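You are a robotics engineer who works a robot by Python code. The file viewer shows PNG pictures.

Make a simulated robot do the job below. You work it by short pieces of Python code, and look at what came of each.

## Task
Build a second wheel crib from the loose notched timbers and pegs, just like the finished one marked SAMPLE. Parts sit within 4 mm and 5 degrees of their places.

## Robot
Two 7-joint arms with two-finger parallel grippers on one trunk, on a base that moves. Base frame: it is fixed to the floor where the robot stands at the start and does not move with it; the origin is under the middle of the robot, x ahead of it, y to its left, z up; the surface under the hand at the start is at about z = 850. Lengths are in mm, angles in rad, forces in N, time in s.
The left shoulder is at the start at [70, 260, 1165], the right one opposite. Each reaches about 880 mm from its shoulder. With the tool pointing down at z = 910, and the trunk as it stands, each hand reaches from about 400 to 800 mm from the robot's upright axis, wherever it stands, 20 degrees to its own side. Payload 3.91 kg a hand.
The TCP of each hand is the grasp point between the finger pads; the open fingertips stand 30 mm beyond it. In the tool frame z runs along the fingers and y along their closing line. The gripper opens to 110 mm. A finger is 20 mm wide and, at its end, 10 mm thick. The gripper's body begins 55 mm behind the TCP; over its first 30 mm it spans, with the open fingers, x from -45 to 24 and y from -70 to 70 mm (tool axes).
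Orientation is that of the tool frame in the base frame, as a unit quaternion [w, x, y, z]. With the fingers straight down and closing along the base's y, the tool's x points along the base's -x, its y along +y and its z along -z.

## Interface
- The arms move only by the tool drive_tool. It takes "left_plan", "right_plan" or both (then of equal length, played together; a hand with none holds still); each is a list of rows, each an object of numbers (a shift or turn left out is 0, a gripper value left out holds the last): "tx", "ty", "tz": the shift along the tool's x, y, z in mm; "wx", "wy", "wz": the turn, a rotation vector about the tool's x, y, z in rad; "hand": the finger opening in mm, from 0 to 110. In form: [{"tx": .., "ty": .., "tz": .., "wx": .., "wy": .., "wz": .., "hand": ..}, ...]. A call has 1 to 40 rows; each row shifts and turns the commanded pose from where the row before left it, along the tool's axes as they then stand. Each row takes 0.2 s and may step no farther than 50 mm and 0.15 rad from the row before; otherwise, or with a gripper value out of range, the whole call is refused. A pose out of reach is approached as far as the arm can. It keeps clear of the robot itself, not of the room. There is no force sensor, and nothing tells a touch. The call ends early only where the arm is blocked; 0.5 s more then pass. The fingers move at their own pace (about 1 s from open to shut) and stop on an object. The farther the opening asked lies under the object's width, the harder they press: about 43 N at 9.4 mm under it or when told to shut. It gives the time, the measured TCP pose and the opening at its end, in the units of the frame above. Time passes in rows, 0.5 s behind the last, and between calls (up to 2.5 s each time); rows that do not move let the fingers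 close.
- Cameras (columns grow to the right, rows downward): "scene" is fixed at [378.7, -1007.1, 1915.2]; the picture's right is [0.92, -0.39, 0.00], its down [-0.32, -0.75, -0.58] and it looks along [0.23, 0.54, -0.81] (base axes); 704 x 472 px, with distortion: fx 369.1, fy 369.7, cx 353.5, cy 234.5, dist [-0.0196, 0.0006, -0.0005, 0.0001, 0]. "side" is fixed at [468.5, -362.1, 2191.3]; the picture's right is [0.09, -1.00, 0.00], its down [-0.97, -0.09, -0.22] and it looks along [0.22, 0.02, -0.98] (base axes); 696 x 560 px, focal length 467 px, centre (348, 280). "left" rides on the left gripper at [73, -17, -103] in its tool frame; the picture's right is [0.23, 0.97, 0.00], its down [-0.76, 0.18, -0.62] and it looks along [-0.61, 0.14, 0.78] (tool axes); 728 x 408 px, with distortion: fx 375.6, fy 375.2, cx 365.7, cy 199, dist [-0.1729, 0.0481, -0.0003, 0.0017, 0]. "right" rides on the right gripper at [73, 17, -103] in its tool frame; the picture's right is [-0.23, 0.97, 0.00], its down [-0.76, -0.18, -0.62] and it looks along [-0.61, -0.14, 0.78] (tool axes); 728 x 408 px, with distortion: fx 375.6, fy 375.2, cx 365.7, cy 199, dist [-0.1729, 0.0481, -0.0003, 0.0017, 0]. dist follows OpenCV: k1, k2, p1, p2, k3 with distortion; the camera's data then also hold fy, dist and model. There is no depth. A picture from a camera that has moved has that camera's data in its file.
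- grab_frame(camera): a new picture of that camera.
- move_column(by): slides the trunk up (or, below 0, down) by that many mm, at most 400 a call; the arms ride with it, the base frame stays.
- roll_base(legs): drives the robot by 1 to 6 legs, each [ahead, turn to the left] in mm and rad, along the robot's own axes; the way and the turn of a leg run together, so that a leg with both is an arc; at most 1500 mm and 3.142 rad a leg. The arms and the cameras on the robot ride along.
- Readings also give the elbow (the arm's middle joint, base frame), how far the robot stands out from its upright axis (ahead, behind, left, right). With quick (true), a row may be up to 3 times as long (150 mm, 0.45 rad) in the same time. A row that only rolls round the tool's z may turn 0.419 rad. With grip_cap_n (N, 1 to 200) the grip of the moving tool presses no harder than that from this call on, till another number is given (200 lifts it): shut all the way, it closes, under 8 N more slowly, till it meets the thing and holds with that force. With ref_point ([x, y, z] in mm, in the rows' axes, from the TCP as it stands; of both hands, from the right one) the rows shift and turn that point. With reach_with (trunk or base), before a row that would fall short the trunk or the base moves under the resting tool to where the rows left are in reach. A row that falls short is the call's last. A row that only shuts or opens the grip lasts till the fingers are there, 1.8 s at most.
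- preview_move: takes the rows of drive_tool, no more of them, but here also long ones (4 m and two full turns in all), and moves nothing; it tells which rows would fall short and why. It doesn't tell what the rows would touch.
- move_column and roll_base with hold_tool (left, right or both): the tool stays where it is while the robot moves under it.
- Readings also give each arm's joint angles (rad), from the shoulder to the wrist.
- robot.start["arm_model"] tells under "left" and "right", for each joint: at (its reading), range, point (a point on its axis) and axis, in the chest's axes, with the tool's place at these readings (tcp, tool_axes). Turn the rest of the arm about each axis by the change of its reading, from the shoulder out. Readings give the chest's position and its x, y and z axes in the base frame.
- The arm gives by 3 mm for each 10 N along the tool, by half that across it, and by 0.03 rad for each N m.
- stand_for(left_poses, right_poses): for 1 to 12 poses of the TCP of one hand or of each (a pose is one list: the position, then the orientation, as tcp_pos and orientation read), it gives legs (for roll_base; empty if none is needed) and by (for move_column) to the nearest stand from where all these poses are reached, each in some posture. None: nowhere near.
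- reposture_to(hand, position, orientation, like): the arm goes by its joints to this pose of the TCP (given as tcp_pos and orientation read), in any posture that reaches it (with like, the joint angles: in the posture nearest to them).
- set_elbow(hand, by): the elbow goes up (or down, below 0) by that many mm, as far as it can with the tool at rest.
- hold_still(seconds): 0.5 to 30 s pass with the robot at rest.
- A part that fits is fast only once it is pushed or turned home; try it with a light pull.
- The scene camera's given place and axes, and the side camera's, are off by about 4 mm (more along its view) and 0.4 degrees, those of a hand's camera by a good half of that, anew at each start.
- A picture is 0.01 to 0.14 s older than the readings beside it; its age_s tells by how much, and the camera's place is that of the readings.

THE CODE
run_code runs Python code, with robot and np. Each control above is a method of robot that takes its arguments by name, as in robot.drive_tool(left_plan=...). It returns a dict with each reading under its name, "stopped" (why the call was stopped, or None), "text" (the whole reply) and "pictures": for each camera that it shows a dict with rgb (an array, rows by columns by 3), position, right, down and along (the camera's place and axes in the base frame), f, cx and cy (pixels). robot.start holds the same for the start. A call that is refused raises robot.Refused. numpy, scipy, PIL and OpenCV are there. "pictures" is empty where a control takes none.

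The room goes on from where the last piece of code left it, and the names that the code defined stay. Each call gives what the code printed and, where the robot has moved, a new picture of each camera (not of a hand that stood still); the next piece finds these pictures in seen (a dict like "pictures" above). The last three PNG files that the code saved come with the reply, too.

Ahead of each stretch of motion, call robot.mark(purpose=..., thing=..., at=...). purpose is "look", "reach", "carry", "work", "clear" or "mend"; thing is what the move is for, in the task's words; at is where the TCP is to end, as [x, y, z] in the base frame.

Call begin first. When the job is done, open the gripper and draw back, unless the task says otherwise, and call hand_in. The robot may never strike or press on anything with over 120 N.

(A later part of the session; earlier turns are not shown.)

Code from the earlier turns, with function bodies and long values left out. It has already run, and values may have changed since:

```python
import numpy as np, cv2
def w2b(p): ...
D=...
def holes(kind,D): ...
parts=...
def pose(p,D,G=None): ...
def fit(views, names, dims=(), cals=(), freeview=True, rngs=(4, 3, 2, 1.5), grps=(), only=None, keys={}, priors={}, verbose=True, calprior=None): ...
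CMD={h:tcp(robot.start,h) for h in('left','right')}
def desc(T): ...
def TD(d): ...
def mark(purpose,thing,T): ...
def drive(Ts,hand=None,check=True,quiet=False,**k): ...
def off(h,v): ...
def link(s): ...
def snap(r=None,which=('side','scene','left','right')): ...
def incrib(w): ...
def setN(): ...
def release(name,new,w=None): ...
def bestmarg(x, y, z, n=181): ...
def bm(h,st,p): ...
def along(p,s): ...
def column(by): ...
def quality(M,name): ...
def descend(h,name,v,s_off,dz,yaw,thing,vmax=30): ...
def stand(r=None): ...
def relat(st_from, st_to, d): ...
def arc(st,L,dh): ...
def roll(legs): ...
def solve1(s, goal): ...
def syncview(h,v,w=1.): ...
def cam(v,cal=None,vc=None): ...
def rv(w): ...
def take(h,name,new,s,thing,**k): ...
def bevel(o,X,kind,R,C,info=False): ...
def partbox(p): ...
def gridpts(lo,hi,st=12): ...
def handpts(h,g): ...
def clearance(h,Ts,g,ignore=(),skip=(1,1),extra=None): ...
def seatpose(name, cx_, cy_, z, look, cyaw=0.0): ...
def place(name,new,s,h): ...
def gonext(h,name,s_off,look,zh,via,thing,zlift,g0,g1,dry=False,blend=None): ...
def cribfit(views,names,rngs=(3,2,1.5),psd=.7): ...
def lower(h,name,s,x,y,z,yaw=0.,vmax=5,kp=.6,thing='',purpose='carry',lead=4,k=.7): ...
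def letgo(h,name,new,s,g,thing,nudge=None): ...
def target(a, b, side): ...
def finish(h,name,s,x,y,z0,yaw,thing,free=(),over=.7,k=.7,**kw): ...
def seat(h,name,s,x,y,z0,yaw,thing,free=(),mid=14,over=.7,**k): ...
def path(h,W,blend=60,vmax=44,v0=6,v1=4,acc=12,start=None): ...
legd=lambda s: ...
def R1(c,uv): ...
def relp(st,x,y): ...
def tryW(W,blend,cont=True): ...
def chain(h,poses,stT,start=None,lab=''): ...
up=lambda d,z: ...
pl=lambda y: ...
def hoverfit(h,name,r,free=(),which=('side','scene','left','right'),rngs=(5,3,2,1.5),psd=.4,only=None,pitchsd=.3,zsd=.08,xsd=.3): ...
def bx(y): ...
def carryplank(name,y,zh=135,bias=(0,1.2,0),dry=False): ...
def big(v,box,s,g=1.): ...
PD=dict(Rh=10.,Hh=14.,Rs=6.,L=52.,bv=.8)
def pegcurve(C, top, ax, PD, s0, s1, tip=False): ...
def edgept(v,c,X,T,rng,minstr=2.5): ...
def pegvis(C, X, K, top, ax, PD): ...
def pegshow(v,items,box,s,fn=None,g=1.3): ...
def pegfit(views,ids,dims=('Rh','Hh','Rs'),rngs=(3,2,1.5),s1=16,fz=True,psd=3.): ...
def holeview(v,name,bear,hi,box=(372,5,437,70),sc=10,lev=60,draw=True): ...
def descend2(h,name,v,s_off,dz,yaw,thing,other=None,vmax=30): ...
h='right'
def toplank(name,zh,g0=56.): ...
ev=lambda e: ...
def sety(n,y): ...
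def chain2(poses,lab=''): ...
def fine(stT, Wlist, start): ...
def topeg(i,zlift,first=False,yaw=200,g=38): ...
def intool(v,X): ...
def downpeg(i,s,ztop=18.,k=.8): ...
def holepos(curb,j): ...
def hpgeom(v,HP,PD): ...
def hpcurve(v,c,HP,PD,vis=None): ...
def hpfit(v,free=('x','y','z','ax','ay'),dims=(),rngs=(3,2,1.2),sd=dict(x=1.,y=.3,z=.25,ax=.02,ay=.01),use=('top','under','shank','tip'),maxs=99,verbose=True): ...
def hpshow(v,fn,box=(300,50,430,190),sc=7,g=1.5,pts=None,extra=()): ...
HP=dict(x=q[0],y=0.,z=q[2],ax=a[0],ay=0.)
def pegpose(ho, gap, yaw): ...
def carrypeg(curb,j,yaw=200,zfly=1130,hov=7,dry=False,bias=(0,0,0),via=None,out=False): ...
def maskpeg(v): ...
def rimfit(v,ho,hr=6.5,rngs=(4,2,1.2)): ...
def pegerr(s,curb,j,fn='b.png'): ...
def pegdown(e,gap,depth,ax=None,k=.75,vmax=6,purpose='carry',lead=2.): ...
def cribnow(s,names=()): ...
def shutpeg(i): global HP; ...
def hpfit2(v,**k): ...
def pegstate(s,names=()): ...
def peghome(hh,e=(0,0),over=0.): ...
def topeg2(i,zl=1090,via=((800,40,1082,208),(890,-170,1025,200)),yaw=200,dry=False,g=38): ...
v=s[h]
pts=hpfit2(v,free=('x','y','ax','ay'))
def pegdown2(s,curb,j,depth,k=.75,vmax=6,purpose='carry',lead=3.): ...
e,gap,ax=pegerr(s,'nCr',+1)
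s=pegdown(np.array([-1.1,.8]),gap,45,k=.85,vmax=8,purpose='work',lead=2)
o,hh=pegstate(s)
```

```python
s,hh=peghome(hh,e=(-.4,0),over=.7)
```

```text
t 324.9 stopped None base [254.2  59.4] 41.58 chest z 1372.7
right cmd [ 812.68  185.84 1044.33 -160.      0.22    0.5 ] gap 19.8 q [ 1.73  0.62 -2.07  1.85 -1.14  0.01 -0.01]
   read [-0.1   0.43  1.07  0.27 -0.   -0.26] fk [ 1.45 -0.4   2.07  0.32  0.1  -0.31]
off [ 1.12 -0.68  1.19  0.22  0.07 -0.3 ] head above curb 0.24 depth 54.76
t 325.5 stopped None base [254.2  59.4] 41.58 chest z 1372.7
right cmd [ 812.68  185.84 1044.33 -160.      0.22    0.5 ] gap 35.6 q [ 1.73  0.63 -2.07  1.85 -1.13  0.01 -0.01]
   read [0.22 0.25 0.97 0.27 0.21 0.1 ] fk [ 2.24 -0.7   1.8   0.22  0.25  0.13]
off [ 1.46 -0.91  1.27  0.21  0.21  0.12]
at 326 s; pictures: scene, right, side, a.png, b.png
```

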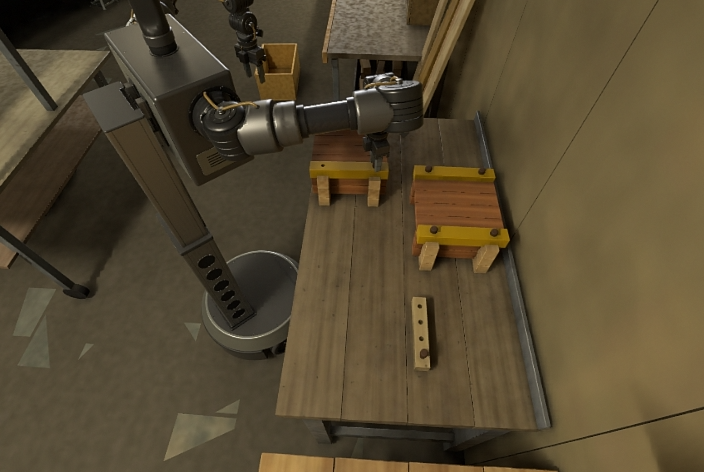

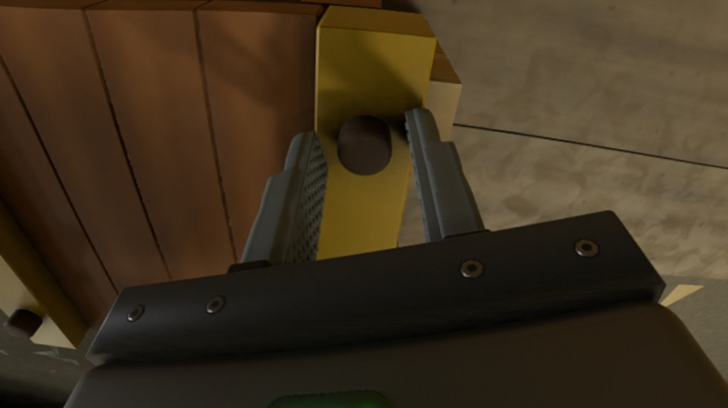

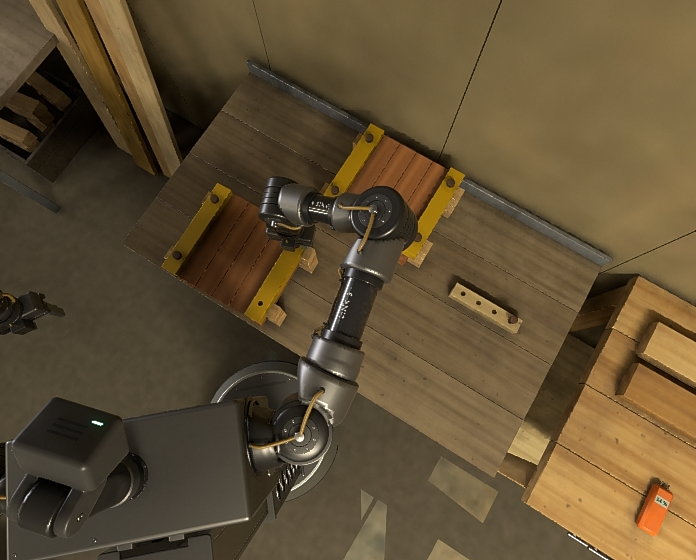

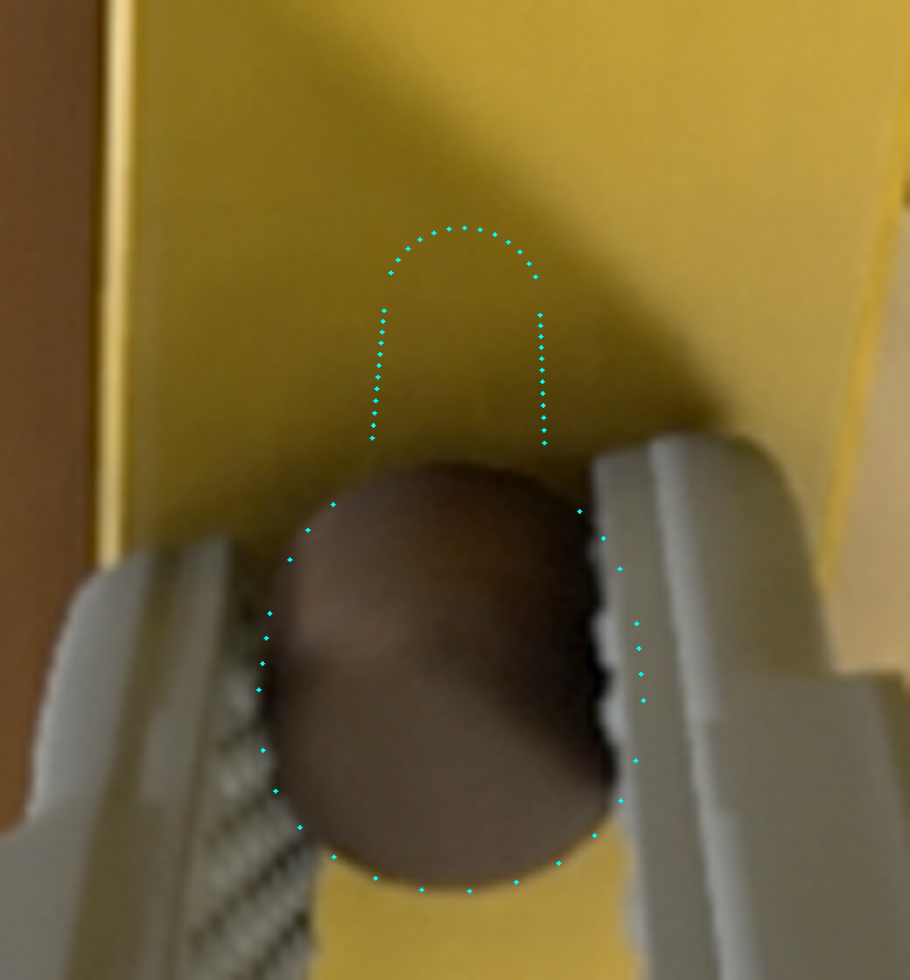

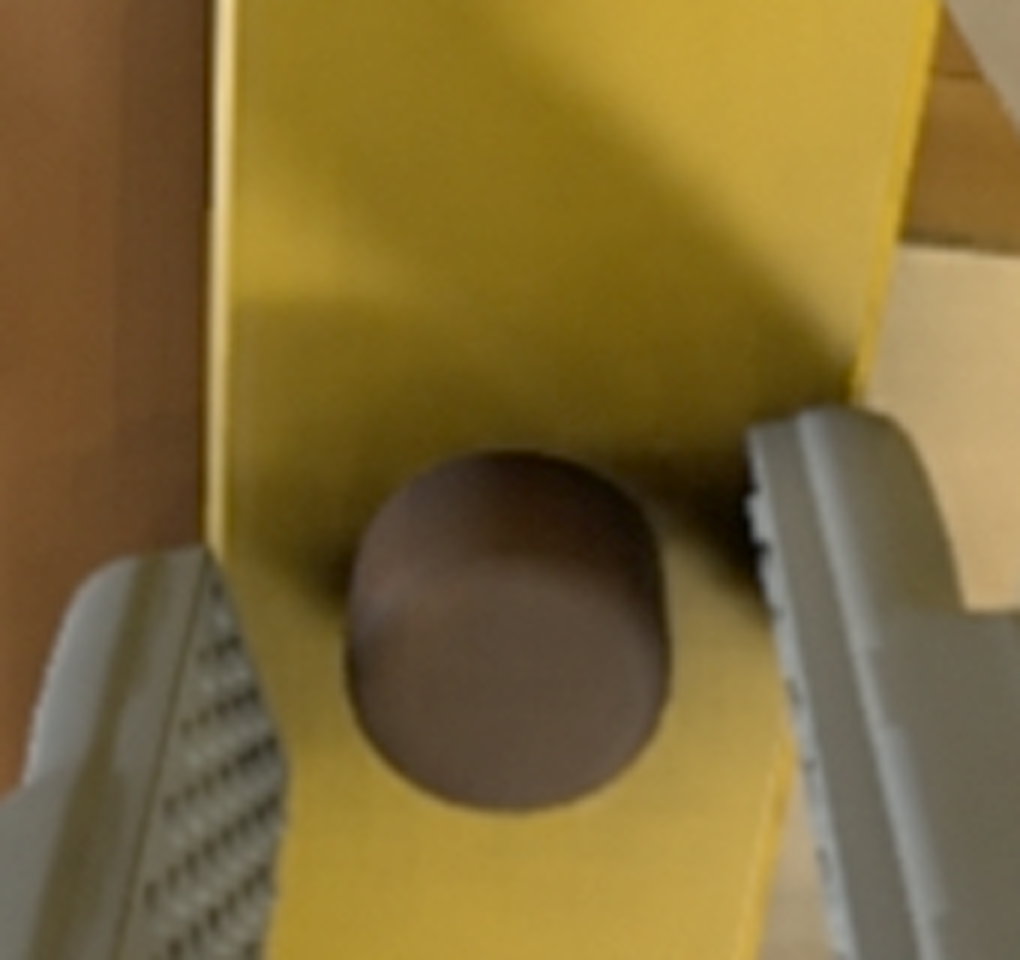

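```python
s=topeg2(3,zl=1086,via=((822,30,1076,202),(890,-170,1025,200)),g=None)
```

```text
18 [[813.0, 186.0, 1056.0], [813.0, 178.0, 1076.0], [815.0, 144.0, 1083.0], [818.0, 101.0, 1080.0]]
clear nCr:13 nCr:33 nCr:40 nCr:48 n5f:80 sP0:107 sCr:86 sCr:73 sCr:67 sCr:69 sCr:75 K:62 K:51 K:41 K:32 K:25 K:20 K:18
every row is in reach
t 330.6 stopped None base [254.2  59.4] 41.58 chest z 1378.1
right cmd [ 961.37 -415.21  968.   -160.      0.      0.  ] gap 35.6 q [ 1.48  1.53 -2.3   0.95 -0.86  0.43 -1.62]
   read [ 0.84  0.88  0.7   0.27  0.01 -0.11] fk [ 1.16  0.86  1.29  0.34  0.01 -0.16]
v 433: 0.79(0.18) -1.50(0.15) 1.20(0.21) -0.08(1.19) -0.69(1.23) -0.34(0.86)
resid [(433, 'right', 261, 0.18), (434, 'side', 572, 0.23), (435, 'scene', 486, 0.29)]
off [ 1.8  -0.34  1.31  0.25  0.05 -0.16]
{3: array([ 962.81, -416.15,  917.43])} {'Rh': 10.95, 'Hh': 13.8, 'Rs': 5.833786767089173, 'L': 55.0, 'bv': 1.3, 'Lc': 49.32855951266502} res 0.11312723499558075 27
at 331 s; pictures: scene, right, side
```

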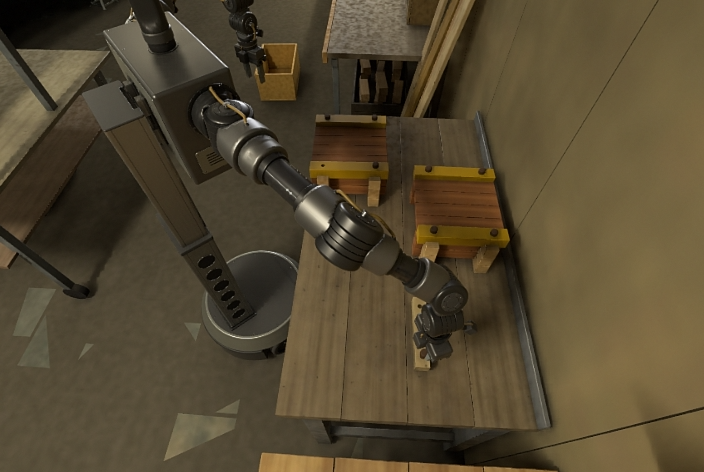

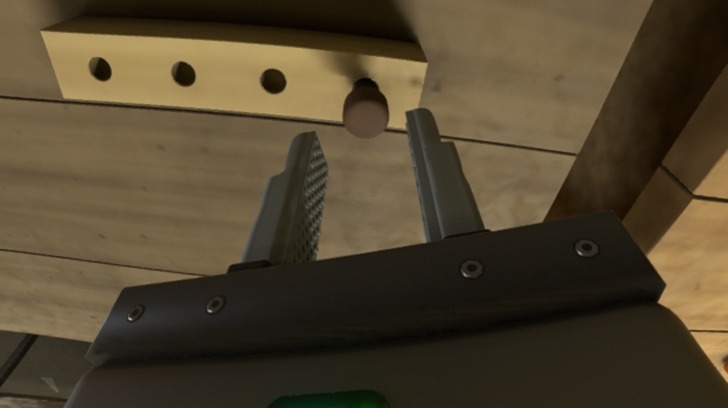

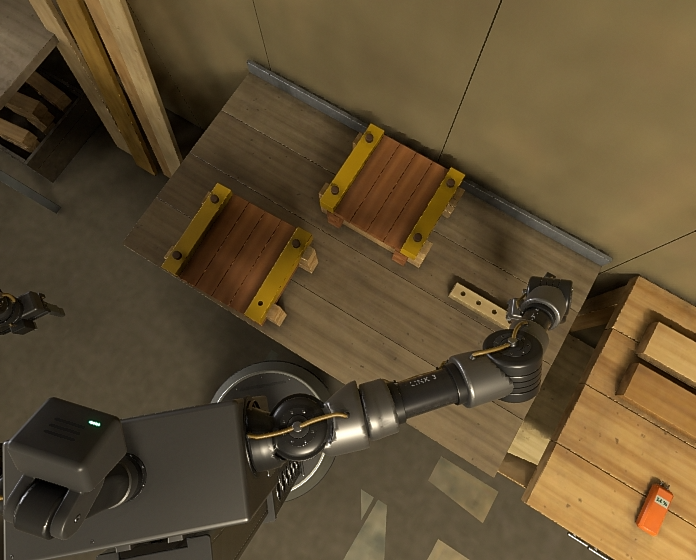

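```python
s,q=downpeg(3,s,ztop=19.2)
if abs(q[0])<2 and abs(q[1])<1.1 and 16.5<q[2]<20.5:
    s=shutpeg(3)
    carrypeg('nCr',-1,zfly=1114,via=[[810,30,1100,-160]],dry=True)
```

```text
{3: array([ 962.82, -416.15,  917.45])} {'Rh': 10.95, 'Hh': 13.8, 'Rs': 5.833786767089173, 'L': 55.0, 'bv': 1.3, 'Lc': 49.32855951266502} res 0.0987515718652428 28
t 332.4 stopped None base [254.2  59.4] 41.58 chest z 1378.1
right cmd [ 961.09 -415.69  935.34 -160.     -0.04    0.11] gap 35.6 q [ 1.31  1.46 -2.34  0.92 -0.63  0.52 -1.46]
   read [ 0.58  1.55 -0.34  0.16  0.04 -0.23] fk [ 1.36  0.92  1.57  0.14  0.18 -0.24]
{3: array([ 962.78, -415.06,  917.44])} {'Rh': 10.95, 'Hh': 13.8, 'Rs': 5.833786767089173, 'L': 55.0, 'bv': 1.3, 'Lc': 49.32855951266502} res 0.11514377746575306 29
peg in tool [ 0.62  0.34 18.06] tool [ 962.03 -414.91  935.5  -159.82    0.1    -0.18]
t 333.0 stopped None base [254.2  59.4] 41.58 chest z 1378.1
right cmd [ 961.09 -415.69  935.34 -160.     -0.04    0.11] gap 19.9 q [ 1.31  1.46 -2.34  0.92 -0.63  0.52 -1.46]
   read [ 0.72  1.5  -0.44  0.16  0.04 -0.23] fk [ 0.83  0.49  1.22  0.17  0.07 -0.24]
[ 0.54  0.15 18.14] {'x': 0.544989830387034, 'y': 0.0, 'z': 18.13501385632354, 'ax': -0.0017136331165141024, 'ay': 0.0} off [ 1.07  0.62  0.23  0.19  0.13 -0.28]
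22
clear s5n:222 s5n:222 wall:223 wall:223 s5n:211 s5n:177 sCr:140 sCr:106 sCr:82 sCr:72 sCr:66 sCr:68 sCr:84 sCr:107 n5f:120 n5f:89 nCr:71 nCr:42 nCr:18 nCr:14 nCr:12 nCr:6
every row is in reach
0 [ 1.09  1.48 -2.03  0.9  -0.73  0.49 -1.55] 0.0 [ 961.09 -415.69  940.34 -160.  ]
3 [ 0.94  1.56 -1.63  0.94 -0.98  0.38 -1.7 ] 0.0 [ 961.02 -415.41  984.12 -160.  ]
6 [ 0.88  1.66 -1.37  1.47 -1.09  0.11 -1.36] 0.0 [ 932.39 -306.82 1015.59 -160.  ]
9 [ 0.88  1.56 -1.17  1.83 -1.29 -0.07 -0.95] 0.0 [ 895.93 -179.33 1034.2  -160.  ]
12 [ 1.58  1.34 -1.76  2.1  -1.42 -0.08 -0.45] 0.0 [ 848.67  -59.02 1068.92 -160.  ]
15 [ 1.83  0.99 -2.    2.31 -1.32 -0.03  0.09] 0.0 [ 778.12   49.89 1099.88 -160.  ]
18 [ 1.88  0.56 -2.02  2.42 -1.19 -0.03  0.6 ] 0.0 [ 680.76  138.97 1113.11 -160.  ]
21 [ 1.87  0.35 -2.01  2.39 -1.14 -0.05  0.78] 0.0 [ 633.1   179.16 1106.49 -160.  ]
at 333 s; pictures: scene, right, side, a.png
```

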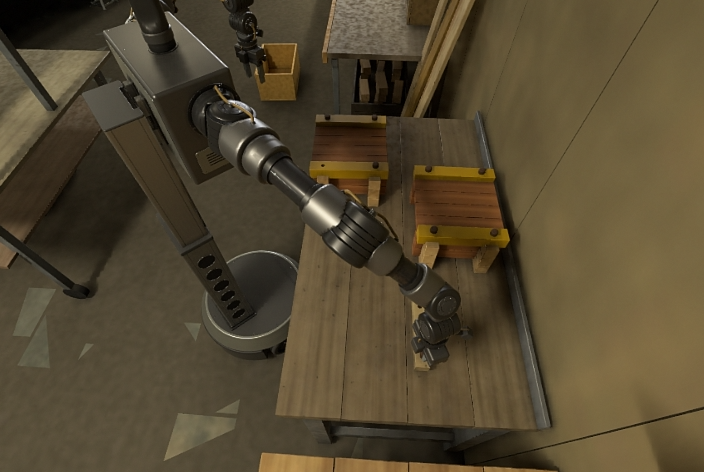

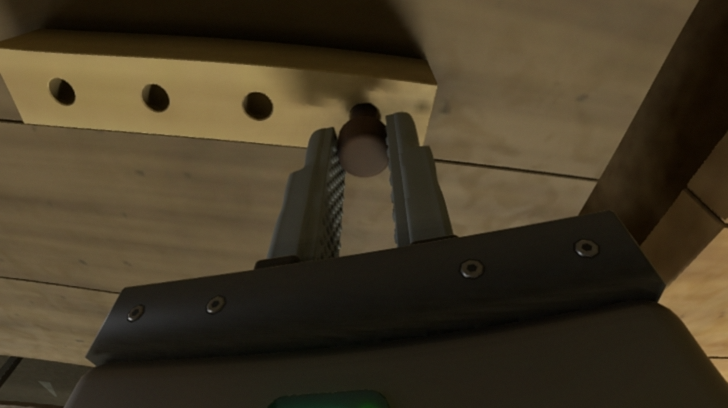

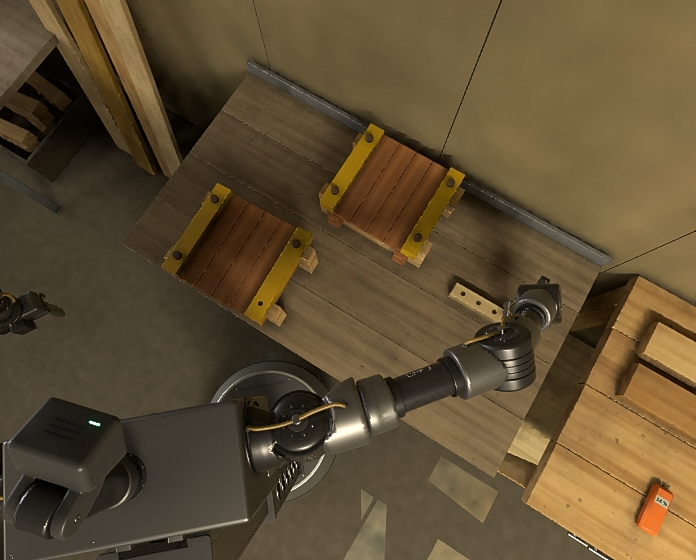

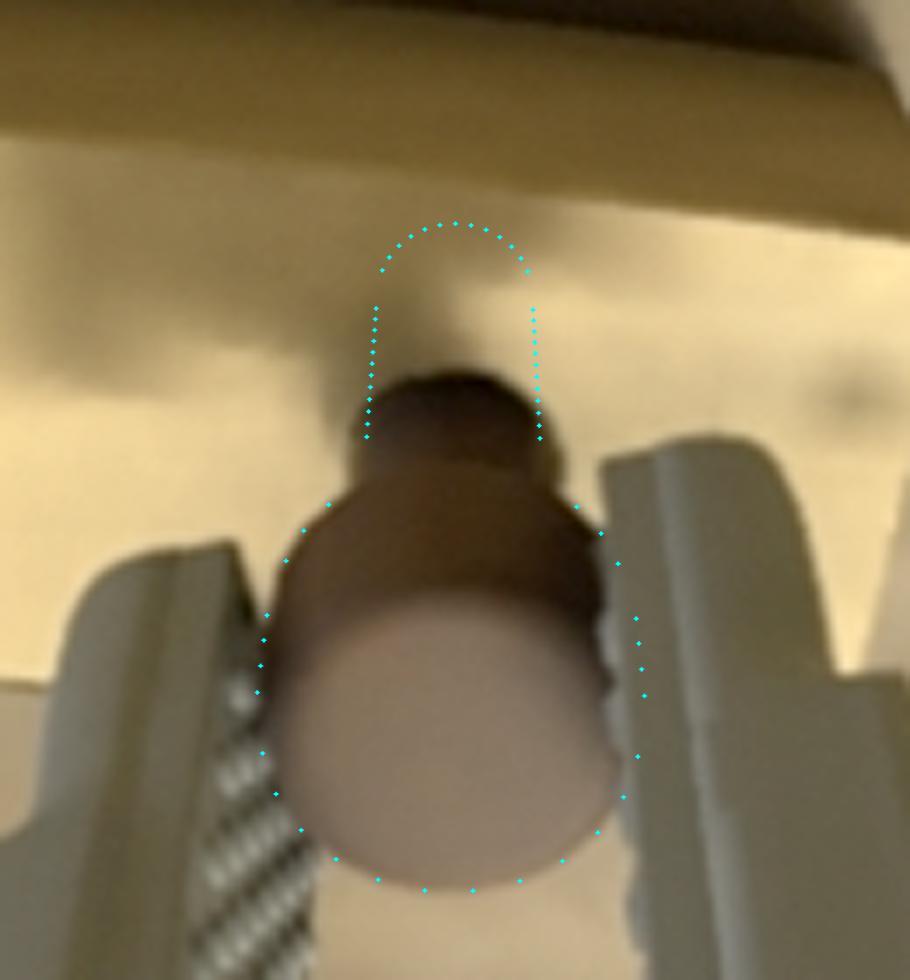

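```python
s=carrypeg('nCr',-1,zfly=1120,via=[[810,30,1108,-160]],bias=(0,0,0))
if s:
    v=s[h];maskpeg(v);M=fit(list(s.values()),[],rngs=(5,3,2,1.5))
    cribnow(s,['nCr','n5n'])
    pts=hpfit2(v,free=('x','y','ax','ay'))
    hpshow(v,'a.png',pts=pts)
    e,gap,ax=pegerr(s,'nCr',-1)
    print(pegpose(holepos('nCr',-1),gap,200),desc(CMD[h]))
```

```text
23
clear s5n:222 s5n:222 wall:223 wall:223 s5n:213 s5n:182 sCr:147 sCr:113 sCr:87 sCr:79 sCr:66 sCr:67 sCr:76 sCr:95 sP0:123 n5f:108 n5f:84 nCr:63 nCr:37 nCr:21 nCr:20 nCr:15 nCr:6
every row is in reach
t 338.0 stopped None base [254.2  59.4] 41.58 chest z 1376.0
right cmd [ 633.1   179.16 1106.49 -160.      0.1    -0.  ] gap 19.8 q [ 1.82  0.38 -1.93  2.4  -1.22 -0.03  0.77]
   read [ 1.81 -1.34  0.21  0.16 -0.09 -0.11] fk [ 2.61 -1.37  0.02  0.24 -0.07 -0.13]
v 442: 0.29(0.19) -0.88(0.13) 0.61(0.19) -2.41(0.85) 0.08(1.18) 0.54(0.58)
resid [(442, 'right', 258, 0.29), (443, 'side', 305, 0.18), (444, 'scene', 499, 0.28)]
   nCr [   1.4  -127.21    0.08] (0.12, 108)
   n5n [-89.97   0.42   0.06] (0.31, 29)
{'x': 0.7493, 'y': 0.0864, 'z': 18.135, 'ax': -0.0046, 'ay': -0.0024} {} res 0.1 {'top': 7, 'under': 2, 'shank': 23, 'tip': 11}
hole [ 633.39  179.28 1012.56] model [ 633.99  179.4  1012.56] r 6.47 res 0.03 | move by [-2.17  2.09] tip gap 8.28 lean deg [-0.17 -0.24] off [ 1.91 -1.74  1.28  0.18 -0.07 -0.3 ]
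[ 633.16  179.24 1107.77  200.      0.27   -0.14] [ 633.1   179.16 1106.49 -160.      0.1    -0.  ]
at 338 s; pictures: scene, right, side, a.png, b.png
```

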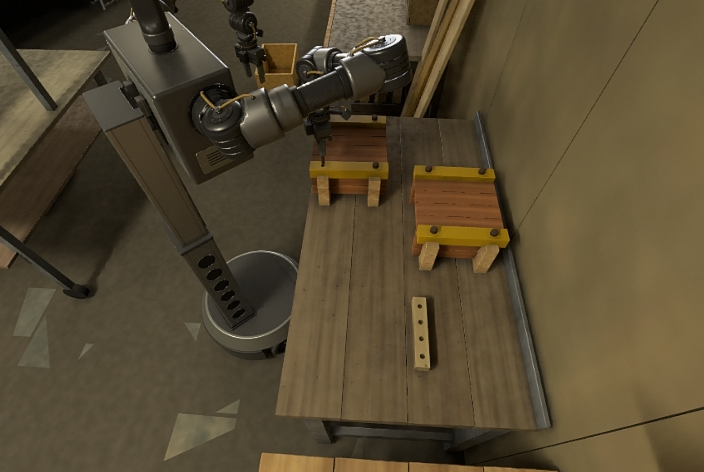

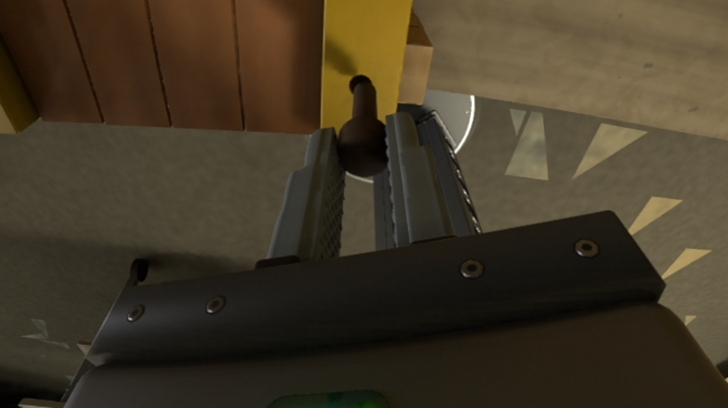

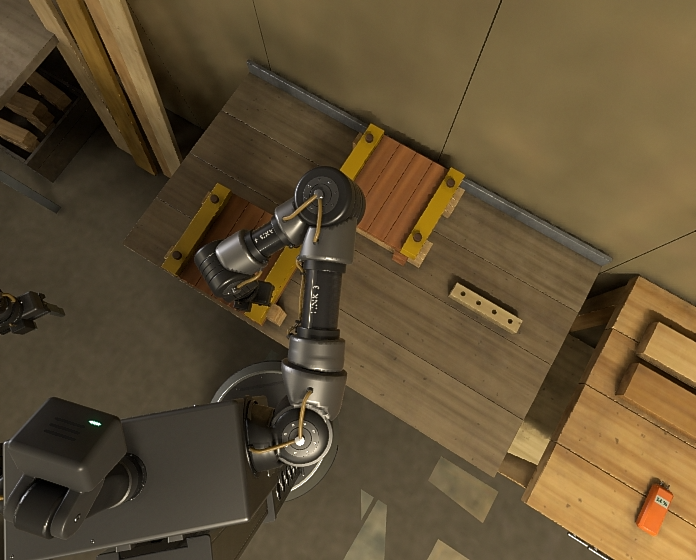

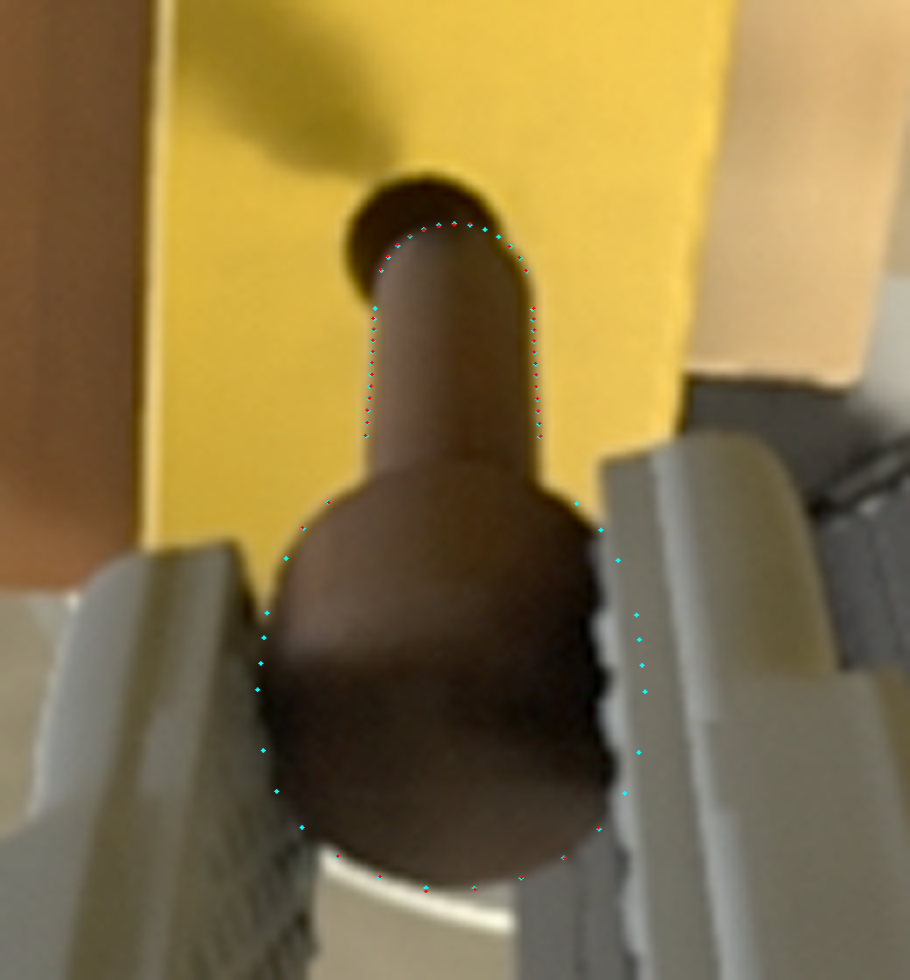

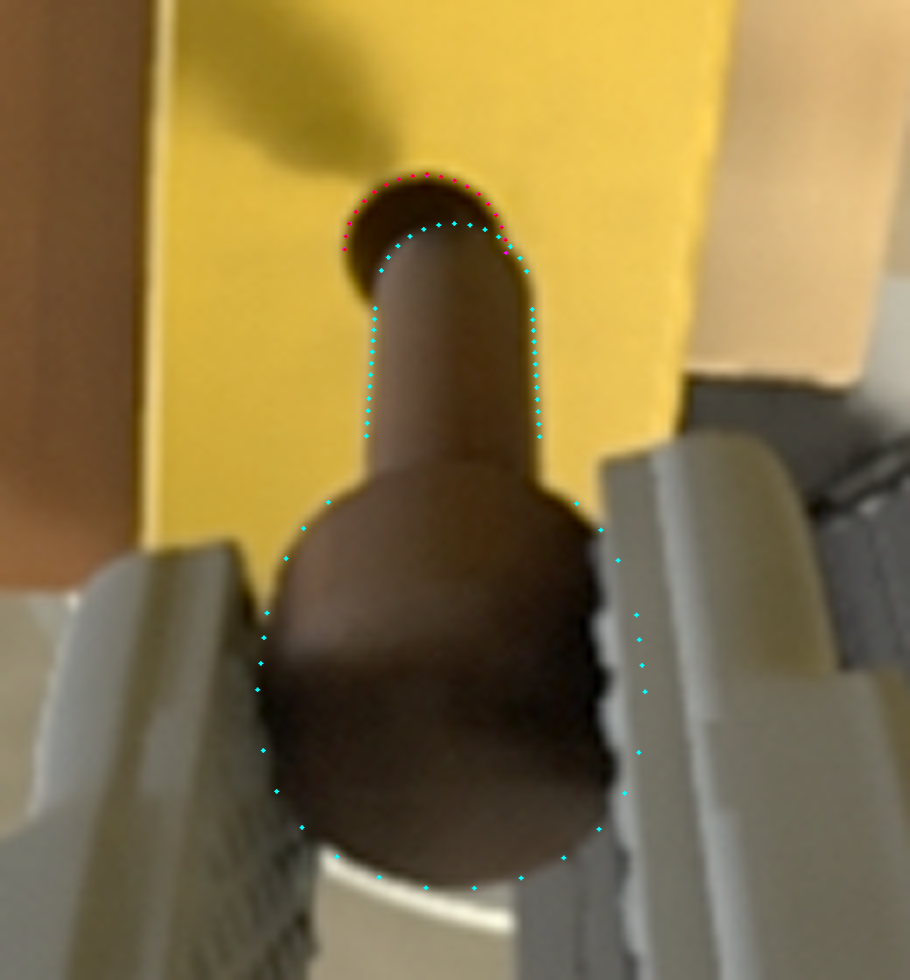

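```python
s=pegdown2(s,'nCr',-1,-2.5,k=.8,lead=3.);o,hh=pegstate(s)
e,gap,ax=pegerr(s,'nCr',-1)
```

```text
t 338.7 stopped None base [254.1  59.5] 41.58 chest z 1376.0
right cmd [ 631.03  180.51 1100.71 -160.      0.32    0.1 ] gap 19.8 q [ 1.81  0.36 -1.94  2.4  -1.22 -0.07  0.79]
   read [ 1.29 -1.28  0.59  0.16  0.47  0.05] fk [ 2.3   0.43 -0.08  0.12  0.39  0.14]
off [ 1.15 -0.69  0.8   0.17  0.42 -0.03] head above curb 57.03 depth -2.03
hole [ 633.37  179.34 1012.56] model [ 633.99  179.4  1012.56] r 6.44 res 0.03 | move by [-0.22 -1.2 ] tip gap 2.03 lean deg [0.38 0.36] off [ 1.15 -0.69  0.8   0.17  0.42 -0.03]
at 339 s; pictures: scene, right, side, b.png
```

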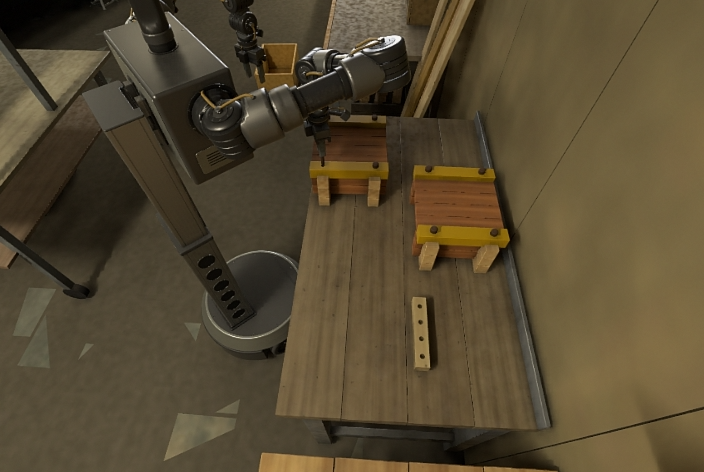

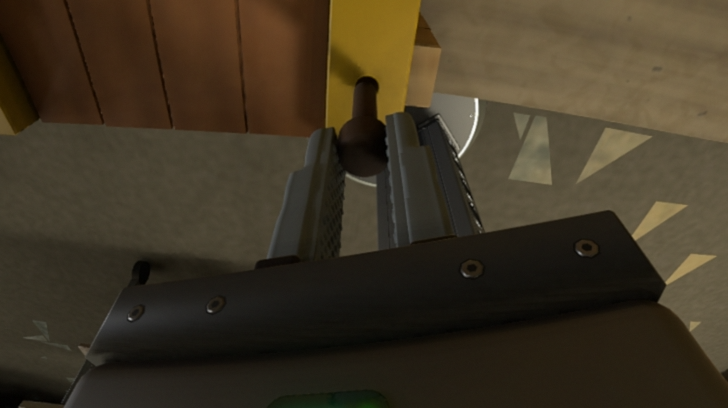

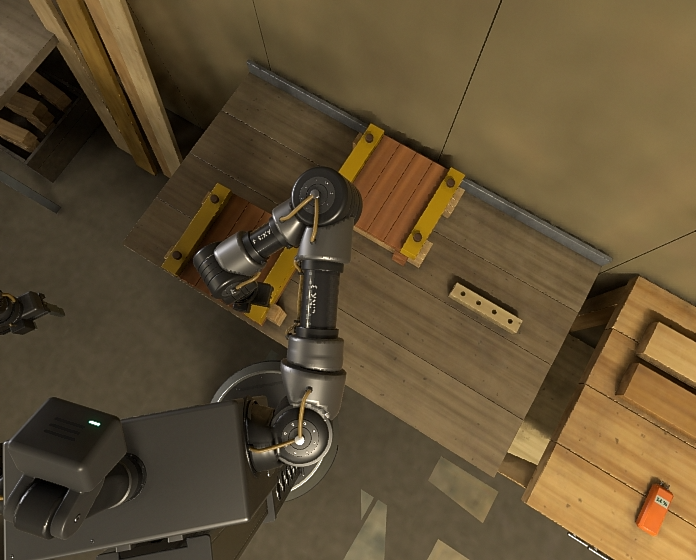

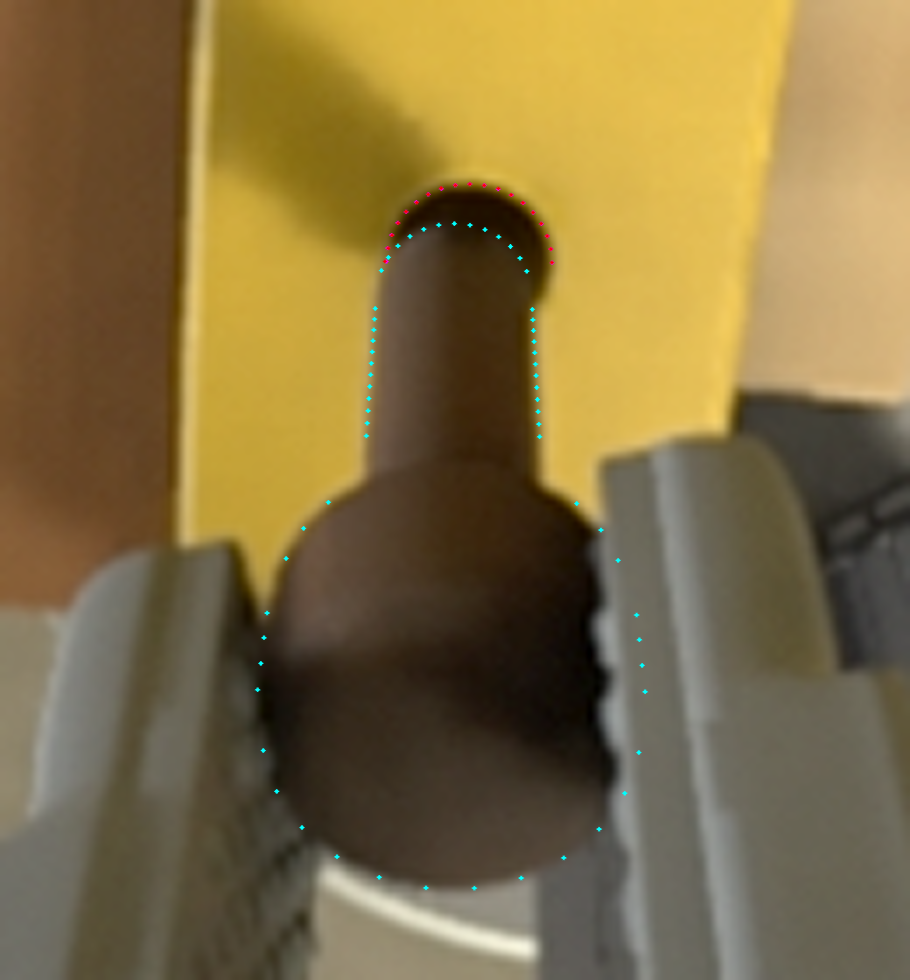

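```python
c=desc(CMD[h]);a=c+[0.1,-.45,-1,0,-.2,-.08];b=a.copy();b[2]=c[2]-gap-12
Ts=[TD(a)]+[TD(a+(b-a)*t) for t in (.25,.6,1.)]
mark('carry','peg',Ts[-1]);r=drive({h:Ts});s=snap(r,(h,'side','scene'));maskpeg(s[h]);o,hh=pegstate(s)
cribnow(s,['nCr'])
e,gap,ax=pegerr(s,'nCr',-1)
R_,t_=pose(parts['n5n'],D);print([w2b(x) for x in holes('bearer',D)@R_.T+t_])
```

```text
t 339.9 stopped None base [254.1  59.5] 41.58 chest z 1376.0
right cmd [ 631.13  180.06 1086.68 -160.      0.12    0.02] gap 19.8 q [ 1.77  0.35 -1.95  2.37 -1.22 -0.09  0.76]
   read [ 1.97  0.78  0.32  0.15 -0.11 -0.25] fk [ 1.29  1.24 -0.27  0.27 -0.12 -0.21]
off [ 1.3   0.16  1.2   0.19 -0.1  -0.35] head above curb 43.39 depth 11.61
   nCr [   1.48 -126.98    0.08] (0.1, 105)
hole [ 633.36  179.48 1012.56] model [ 634.06  179.63 1012.56] r 6.23 res 0.14 | move by [ 0.4  -0.76] tip gap -11.77 lean deg [-0.16 -0.27] off [ 1.22  0.37  1.04  0.21 -0.1  -0.36]
[array([632.74, 179.53, 977.5 ]), array([624.88, 434.61, 977.5 ])]
at 340 s; pictures: scene, right, side, b.png
```

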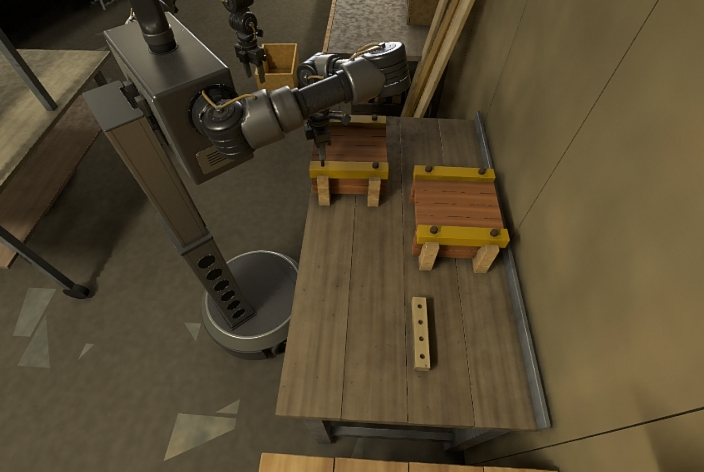

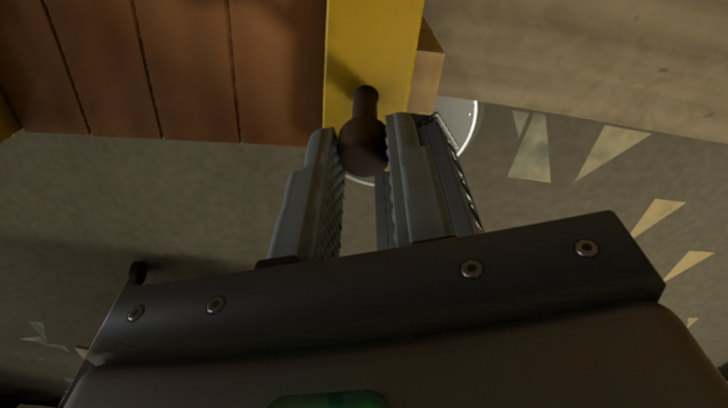

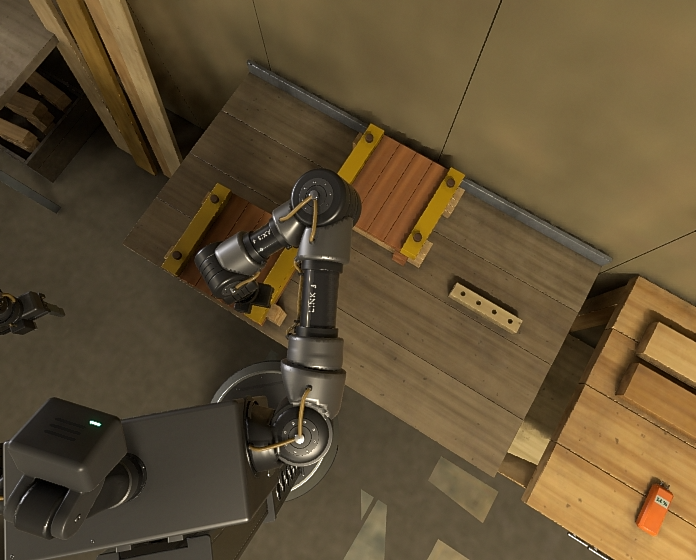

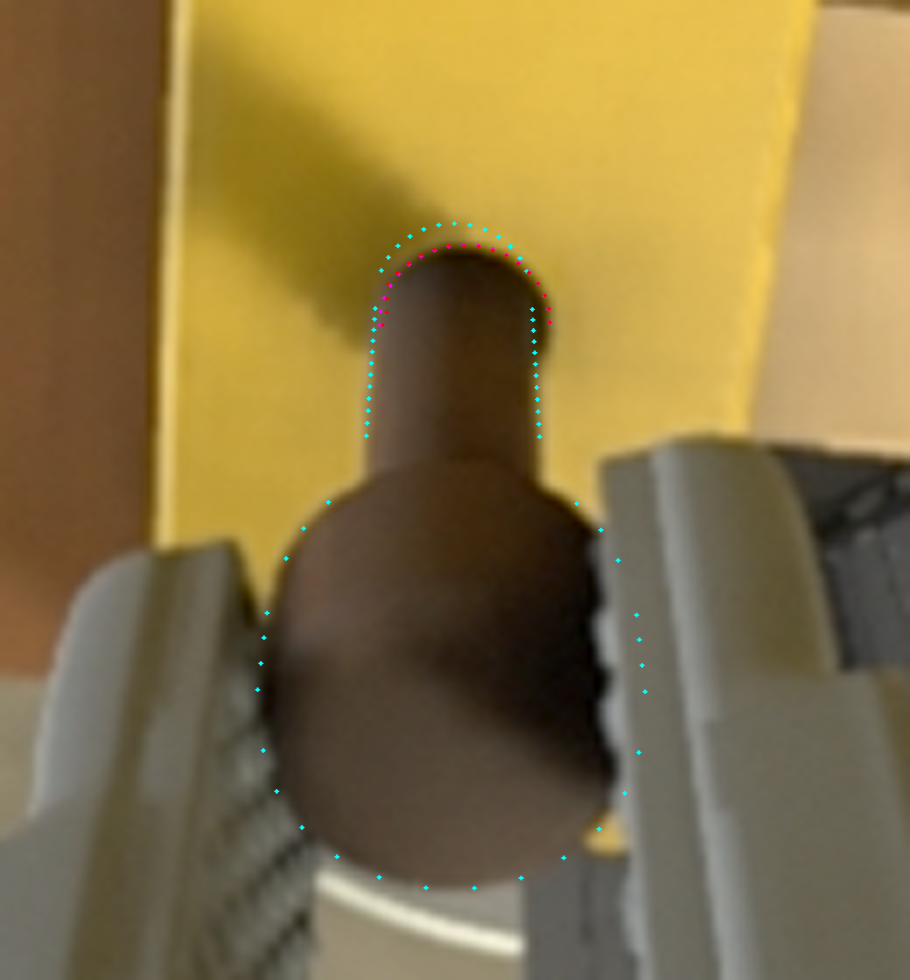

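```python
s=pegdown(np.array([0.1,-.7]),gap,45,k=.8,vmax=8,purpose='work',lead=2);o,hh=pegstate(s)
hpshow(s[h],'a.png')
cribnow(s,['nCr'])
```

```text
t 341.5 stopped None base [254.1  59.5] 41.58 chest z 1376.0
right cmd [ 631.21  179.5  1053.46 -160.      0.12    0.02] gap 19.8 q [ 1.68  0.35 -1.99  2.33 -1.22 -0.18  0.72]
   read [ 0.49  0.32  0.74  0.15 -0.12 -0.14] fk [ 1.51 -0.25  0.25  0.17 -0.11 -0.22]
off [ 1.61 -0.31  1.69  0.36 -0.05 -0.22] head above curb 10.66 depth 44.34
   nCr [   0.8  -127.36    0.14] (0.14, 114)
at 342 s; pictures: scene, right, side, a.png
```

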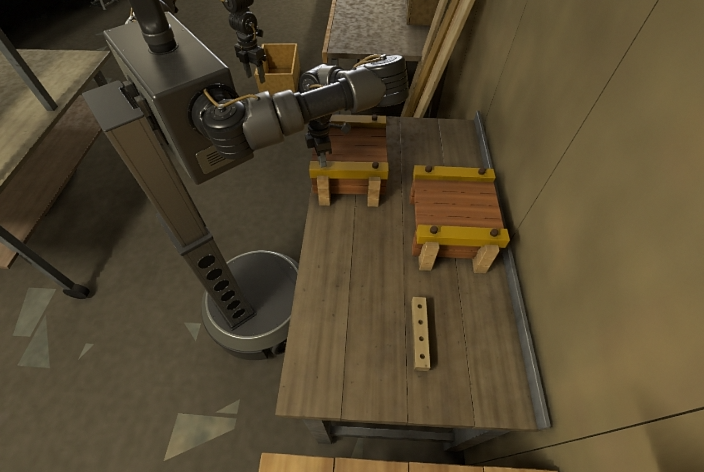

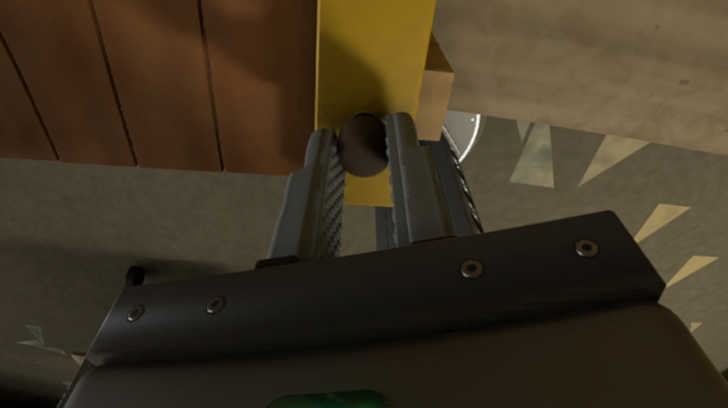

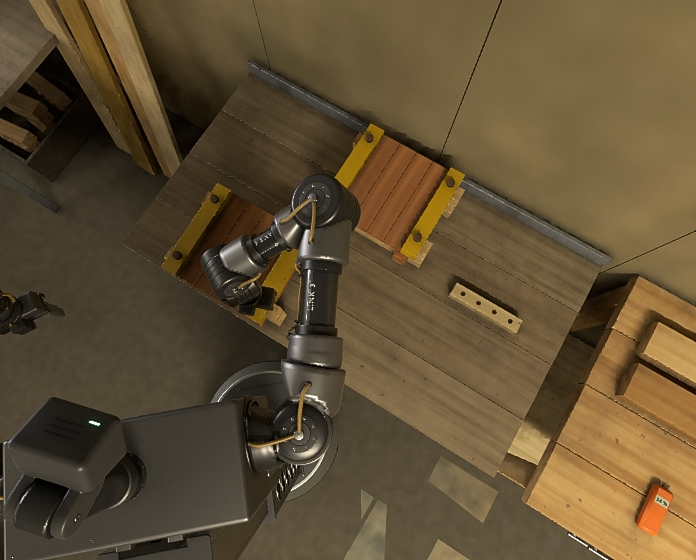

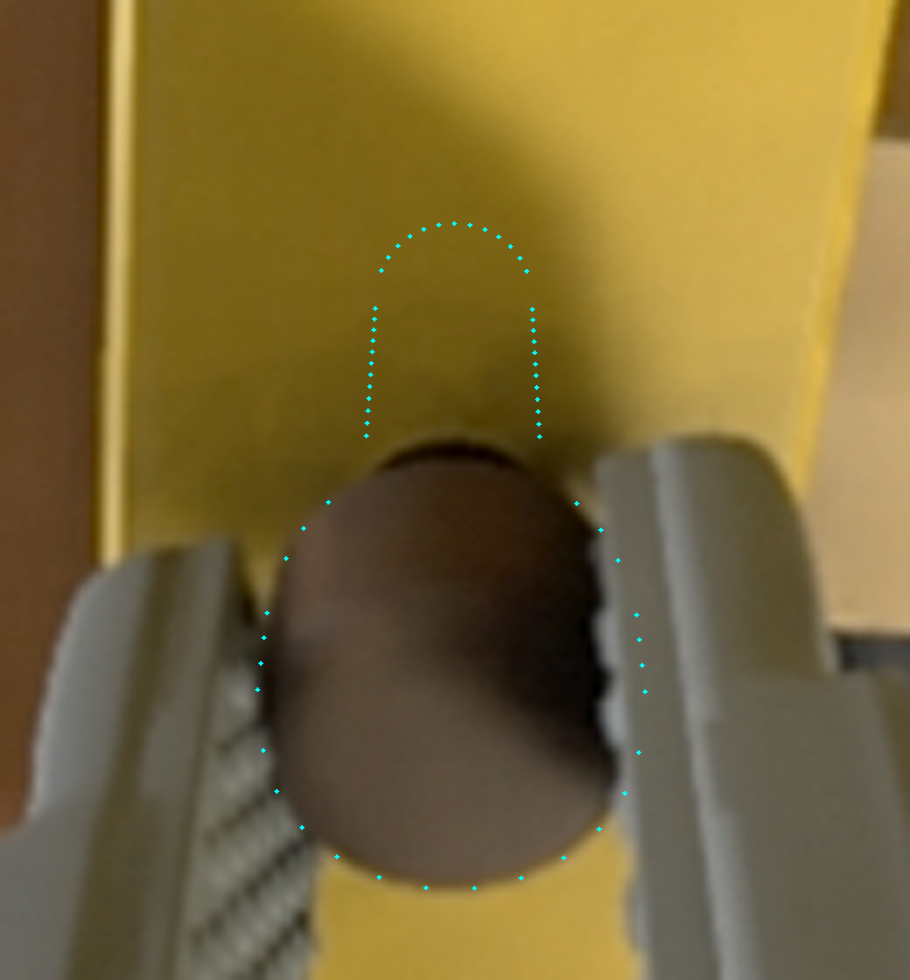

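```python
s,hh=peghome(hh,e=(0,0),over=0.1)
```

```text
t 342.4 stopped None base [254.1  59.5] 41.58 chest z 1373.7
right cmd [ 631.21  179.5  1042.7  -160.      0.12    0.02] gap 19.8 q [ 1.67  0.35 -2.02  2.31 -1.2  -0.2   0.71]
   read [ 1.29 -0.18  1.    0.15 -0.12 -0.02] fk [ 1.07 -0.35 -0.38  0.16 -0.04 -0.06]
off [ 1.57 -0.25  1.64  0.3  -0.01 -0.03] head above curb -0.16 depth 55.16
t 342.9 stopped None base [254.1  59.5] 41.58 chest z 1373.6
right cmd [ 631.21  179.5  1042.7  -160.      0.12    0.02] gap 35.8 q [ 1.67  0.35 -2.02  2.32 -1.2  -0.2   0.71]
   read [ 1.2  -0.67  1.    0.15 -0.12 -0.02] fk [ 0.73 -0.65 -0.4   0.15 -0.04 -0.03]
off [ 1.45 -0.65  1.64  0.29 -0.    0.  ]
at 343 s; pictures: scene, right, side, a.png, b.png
```

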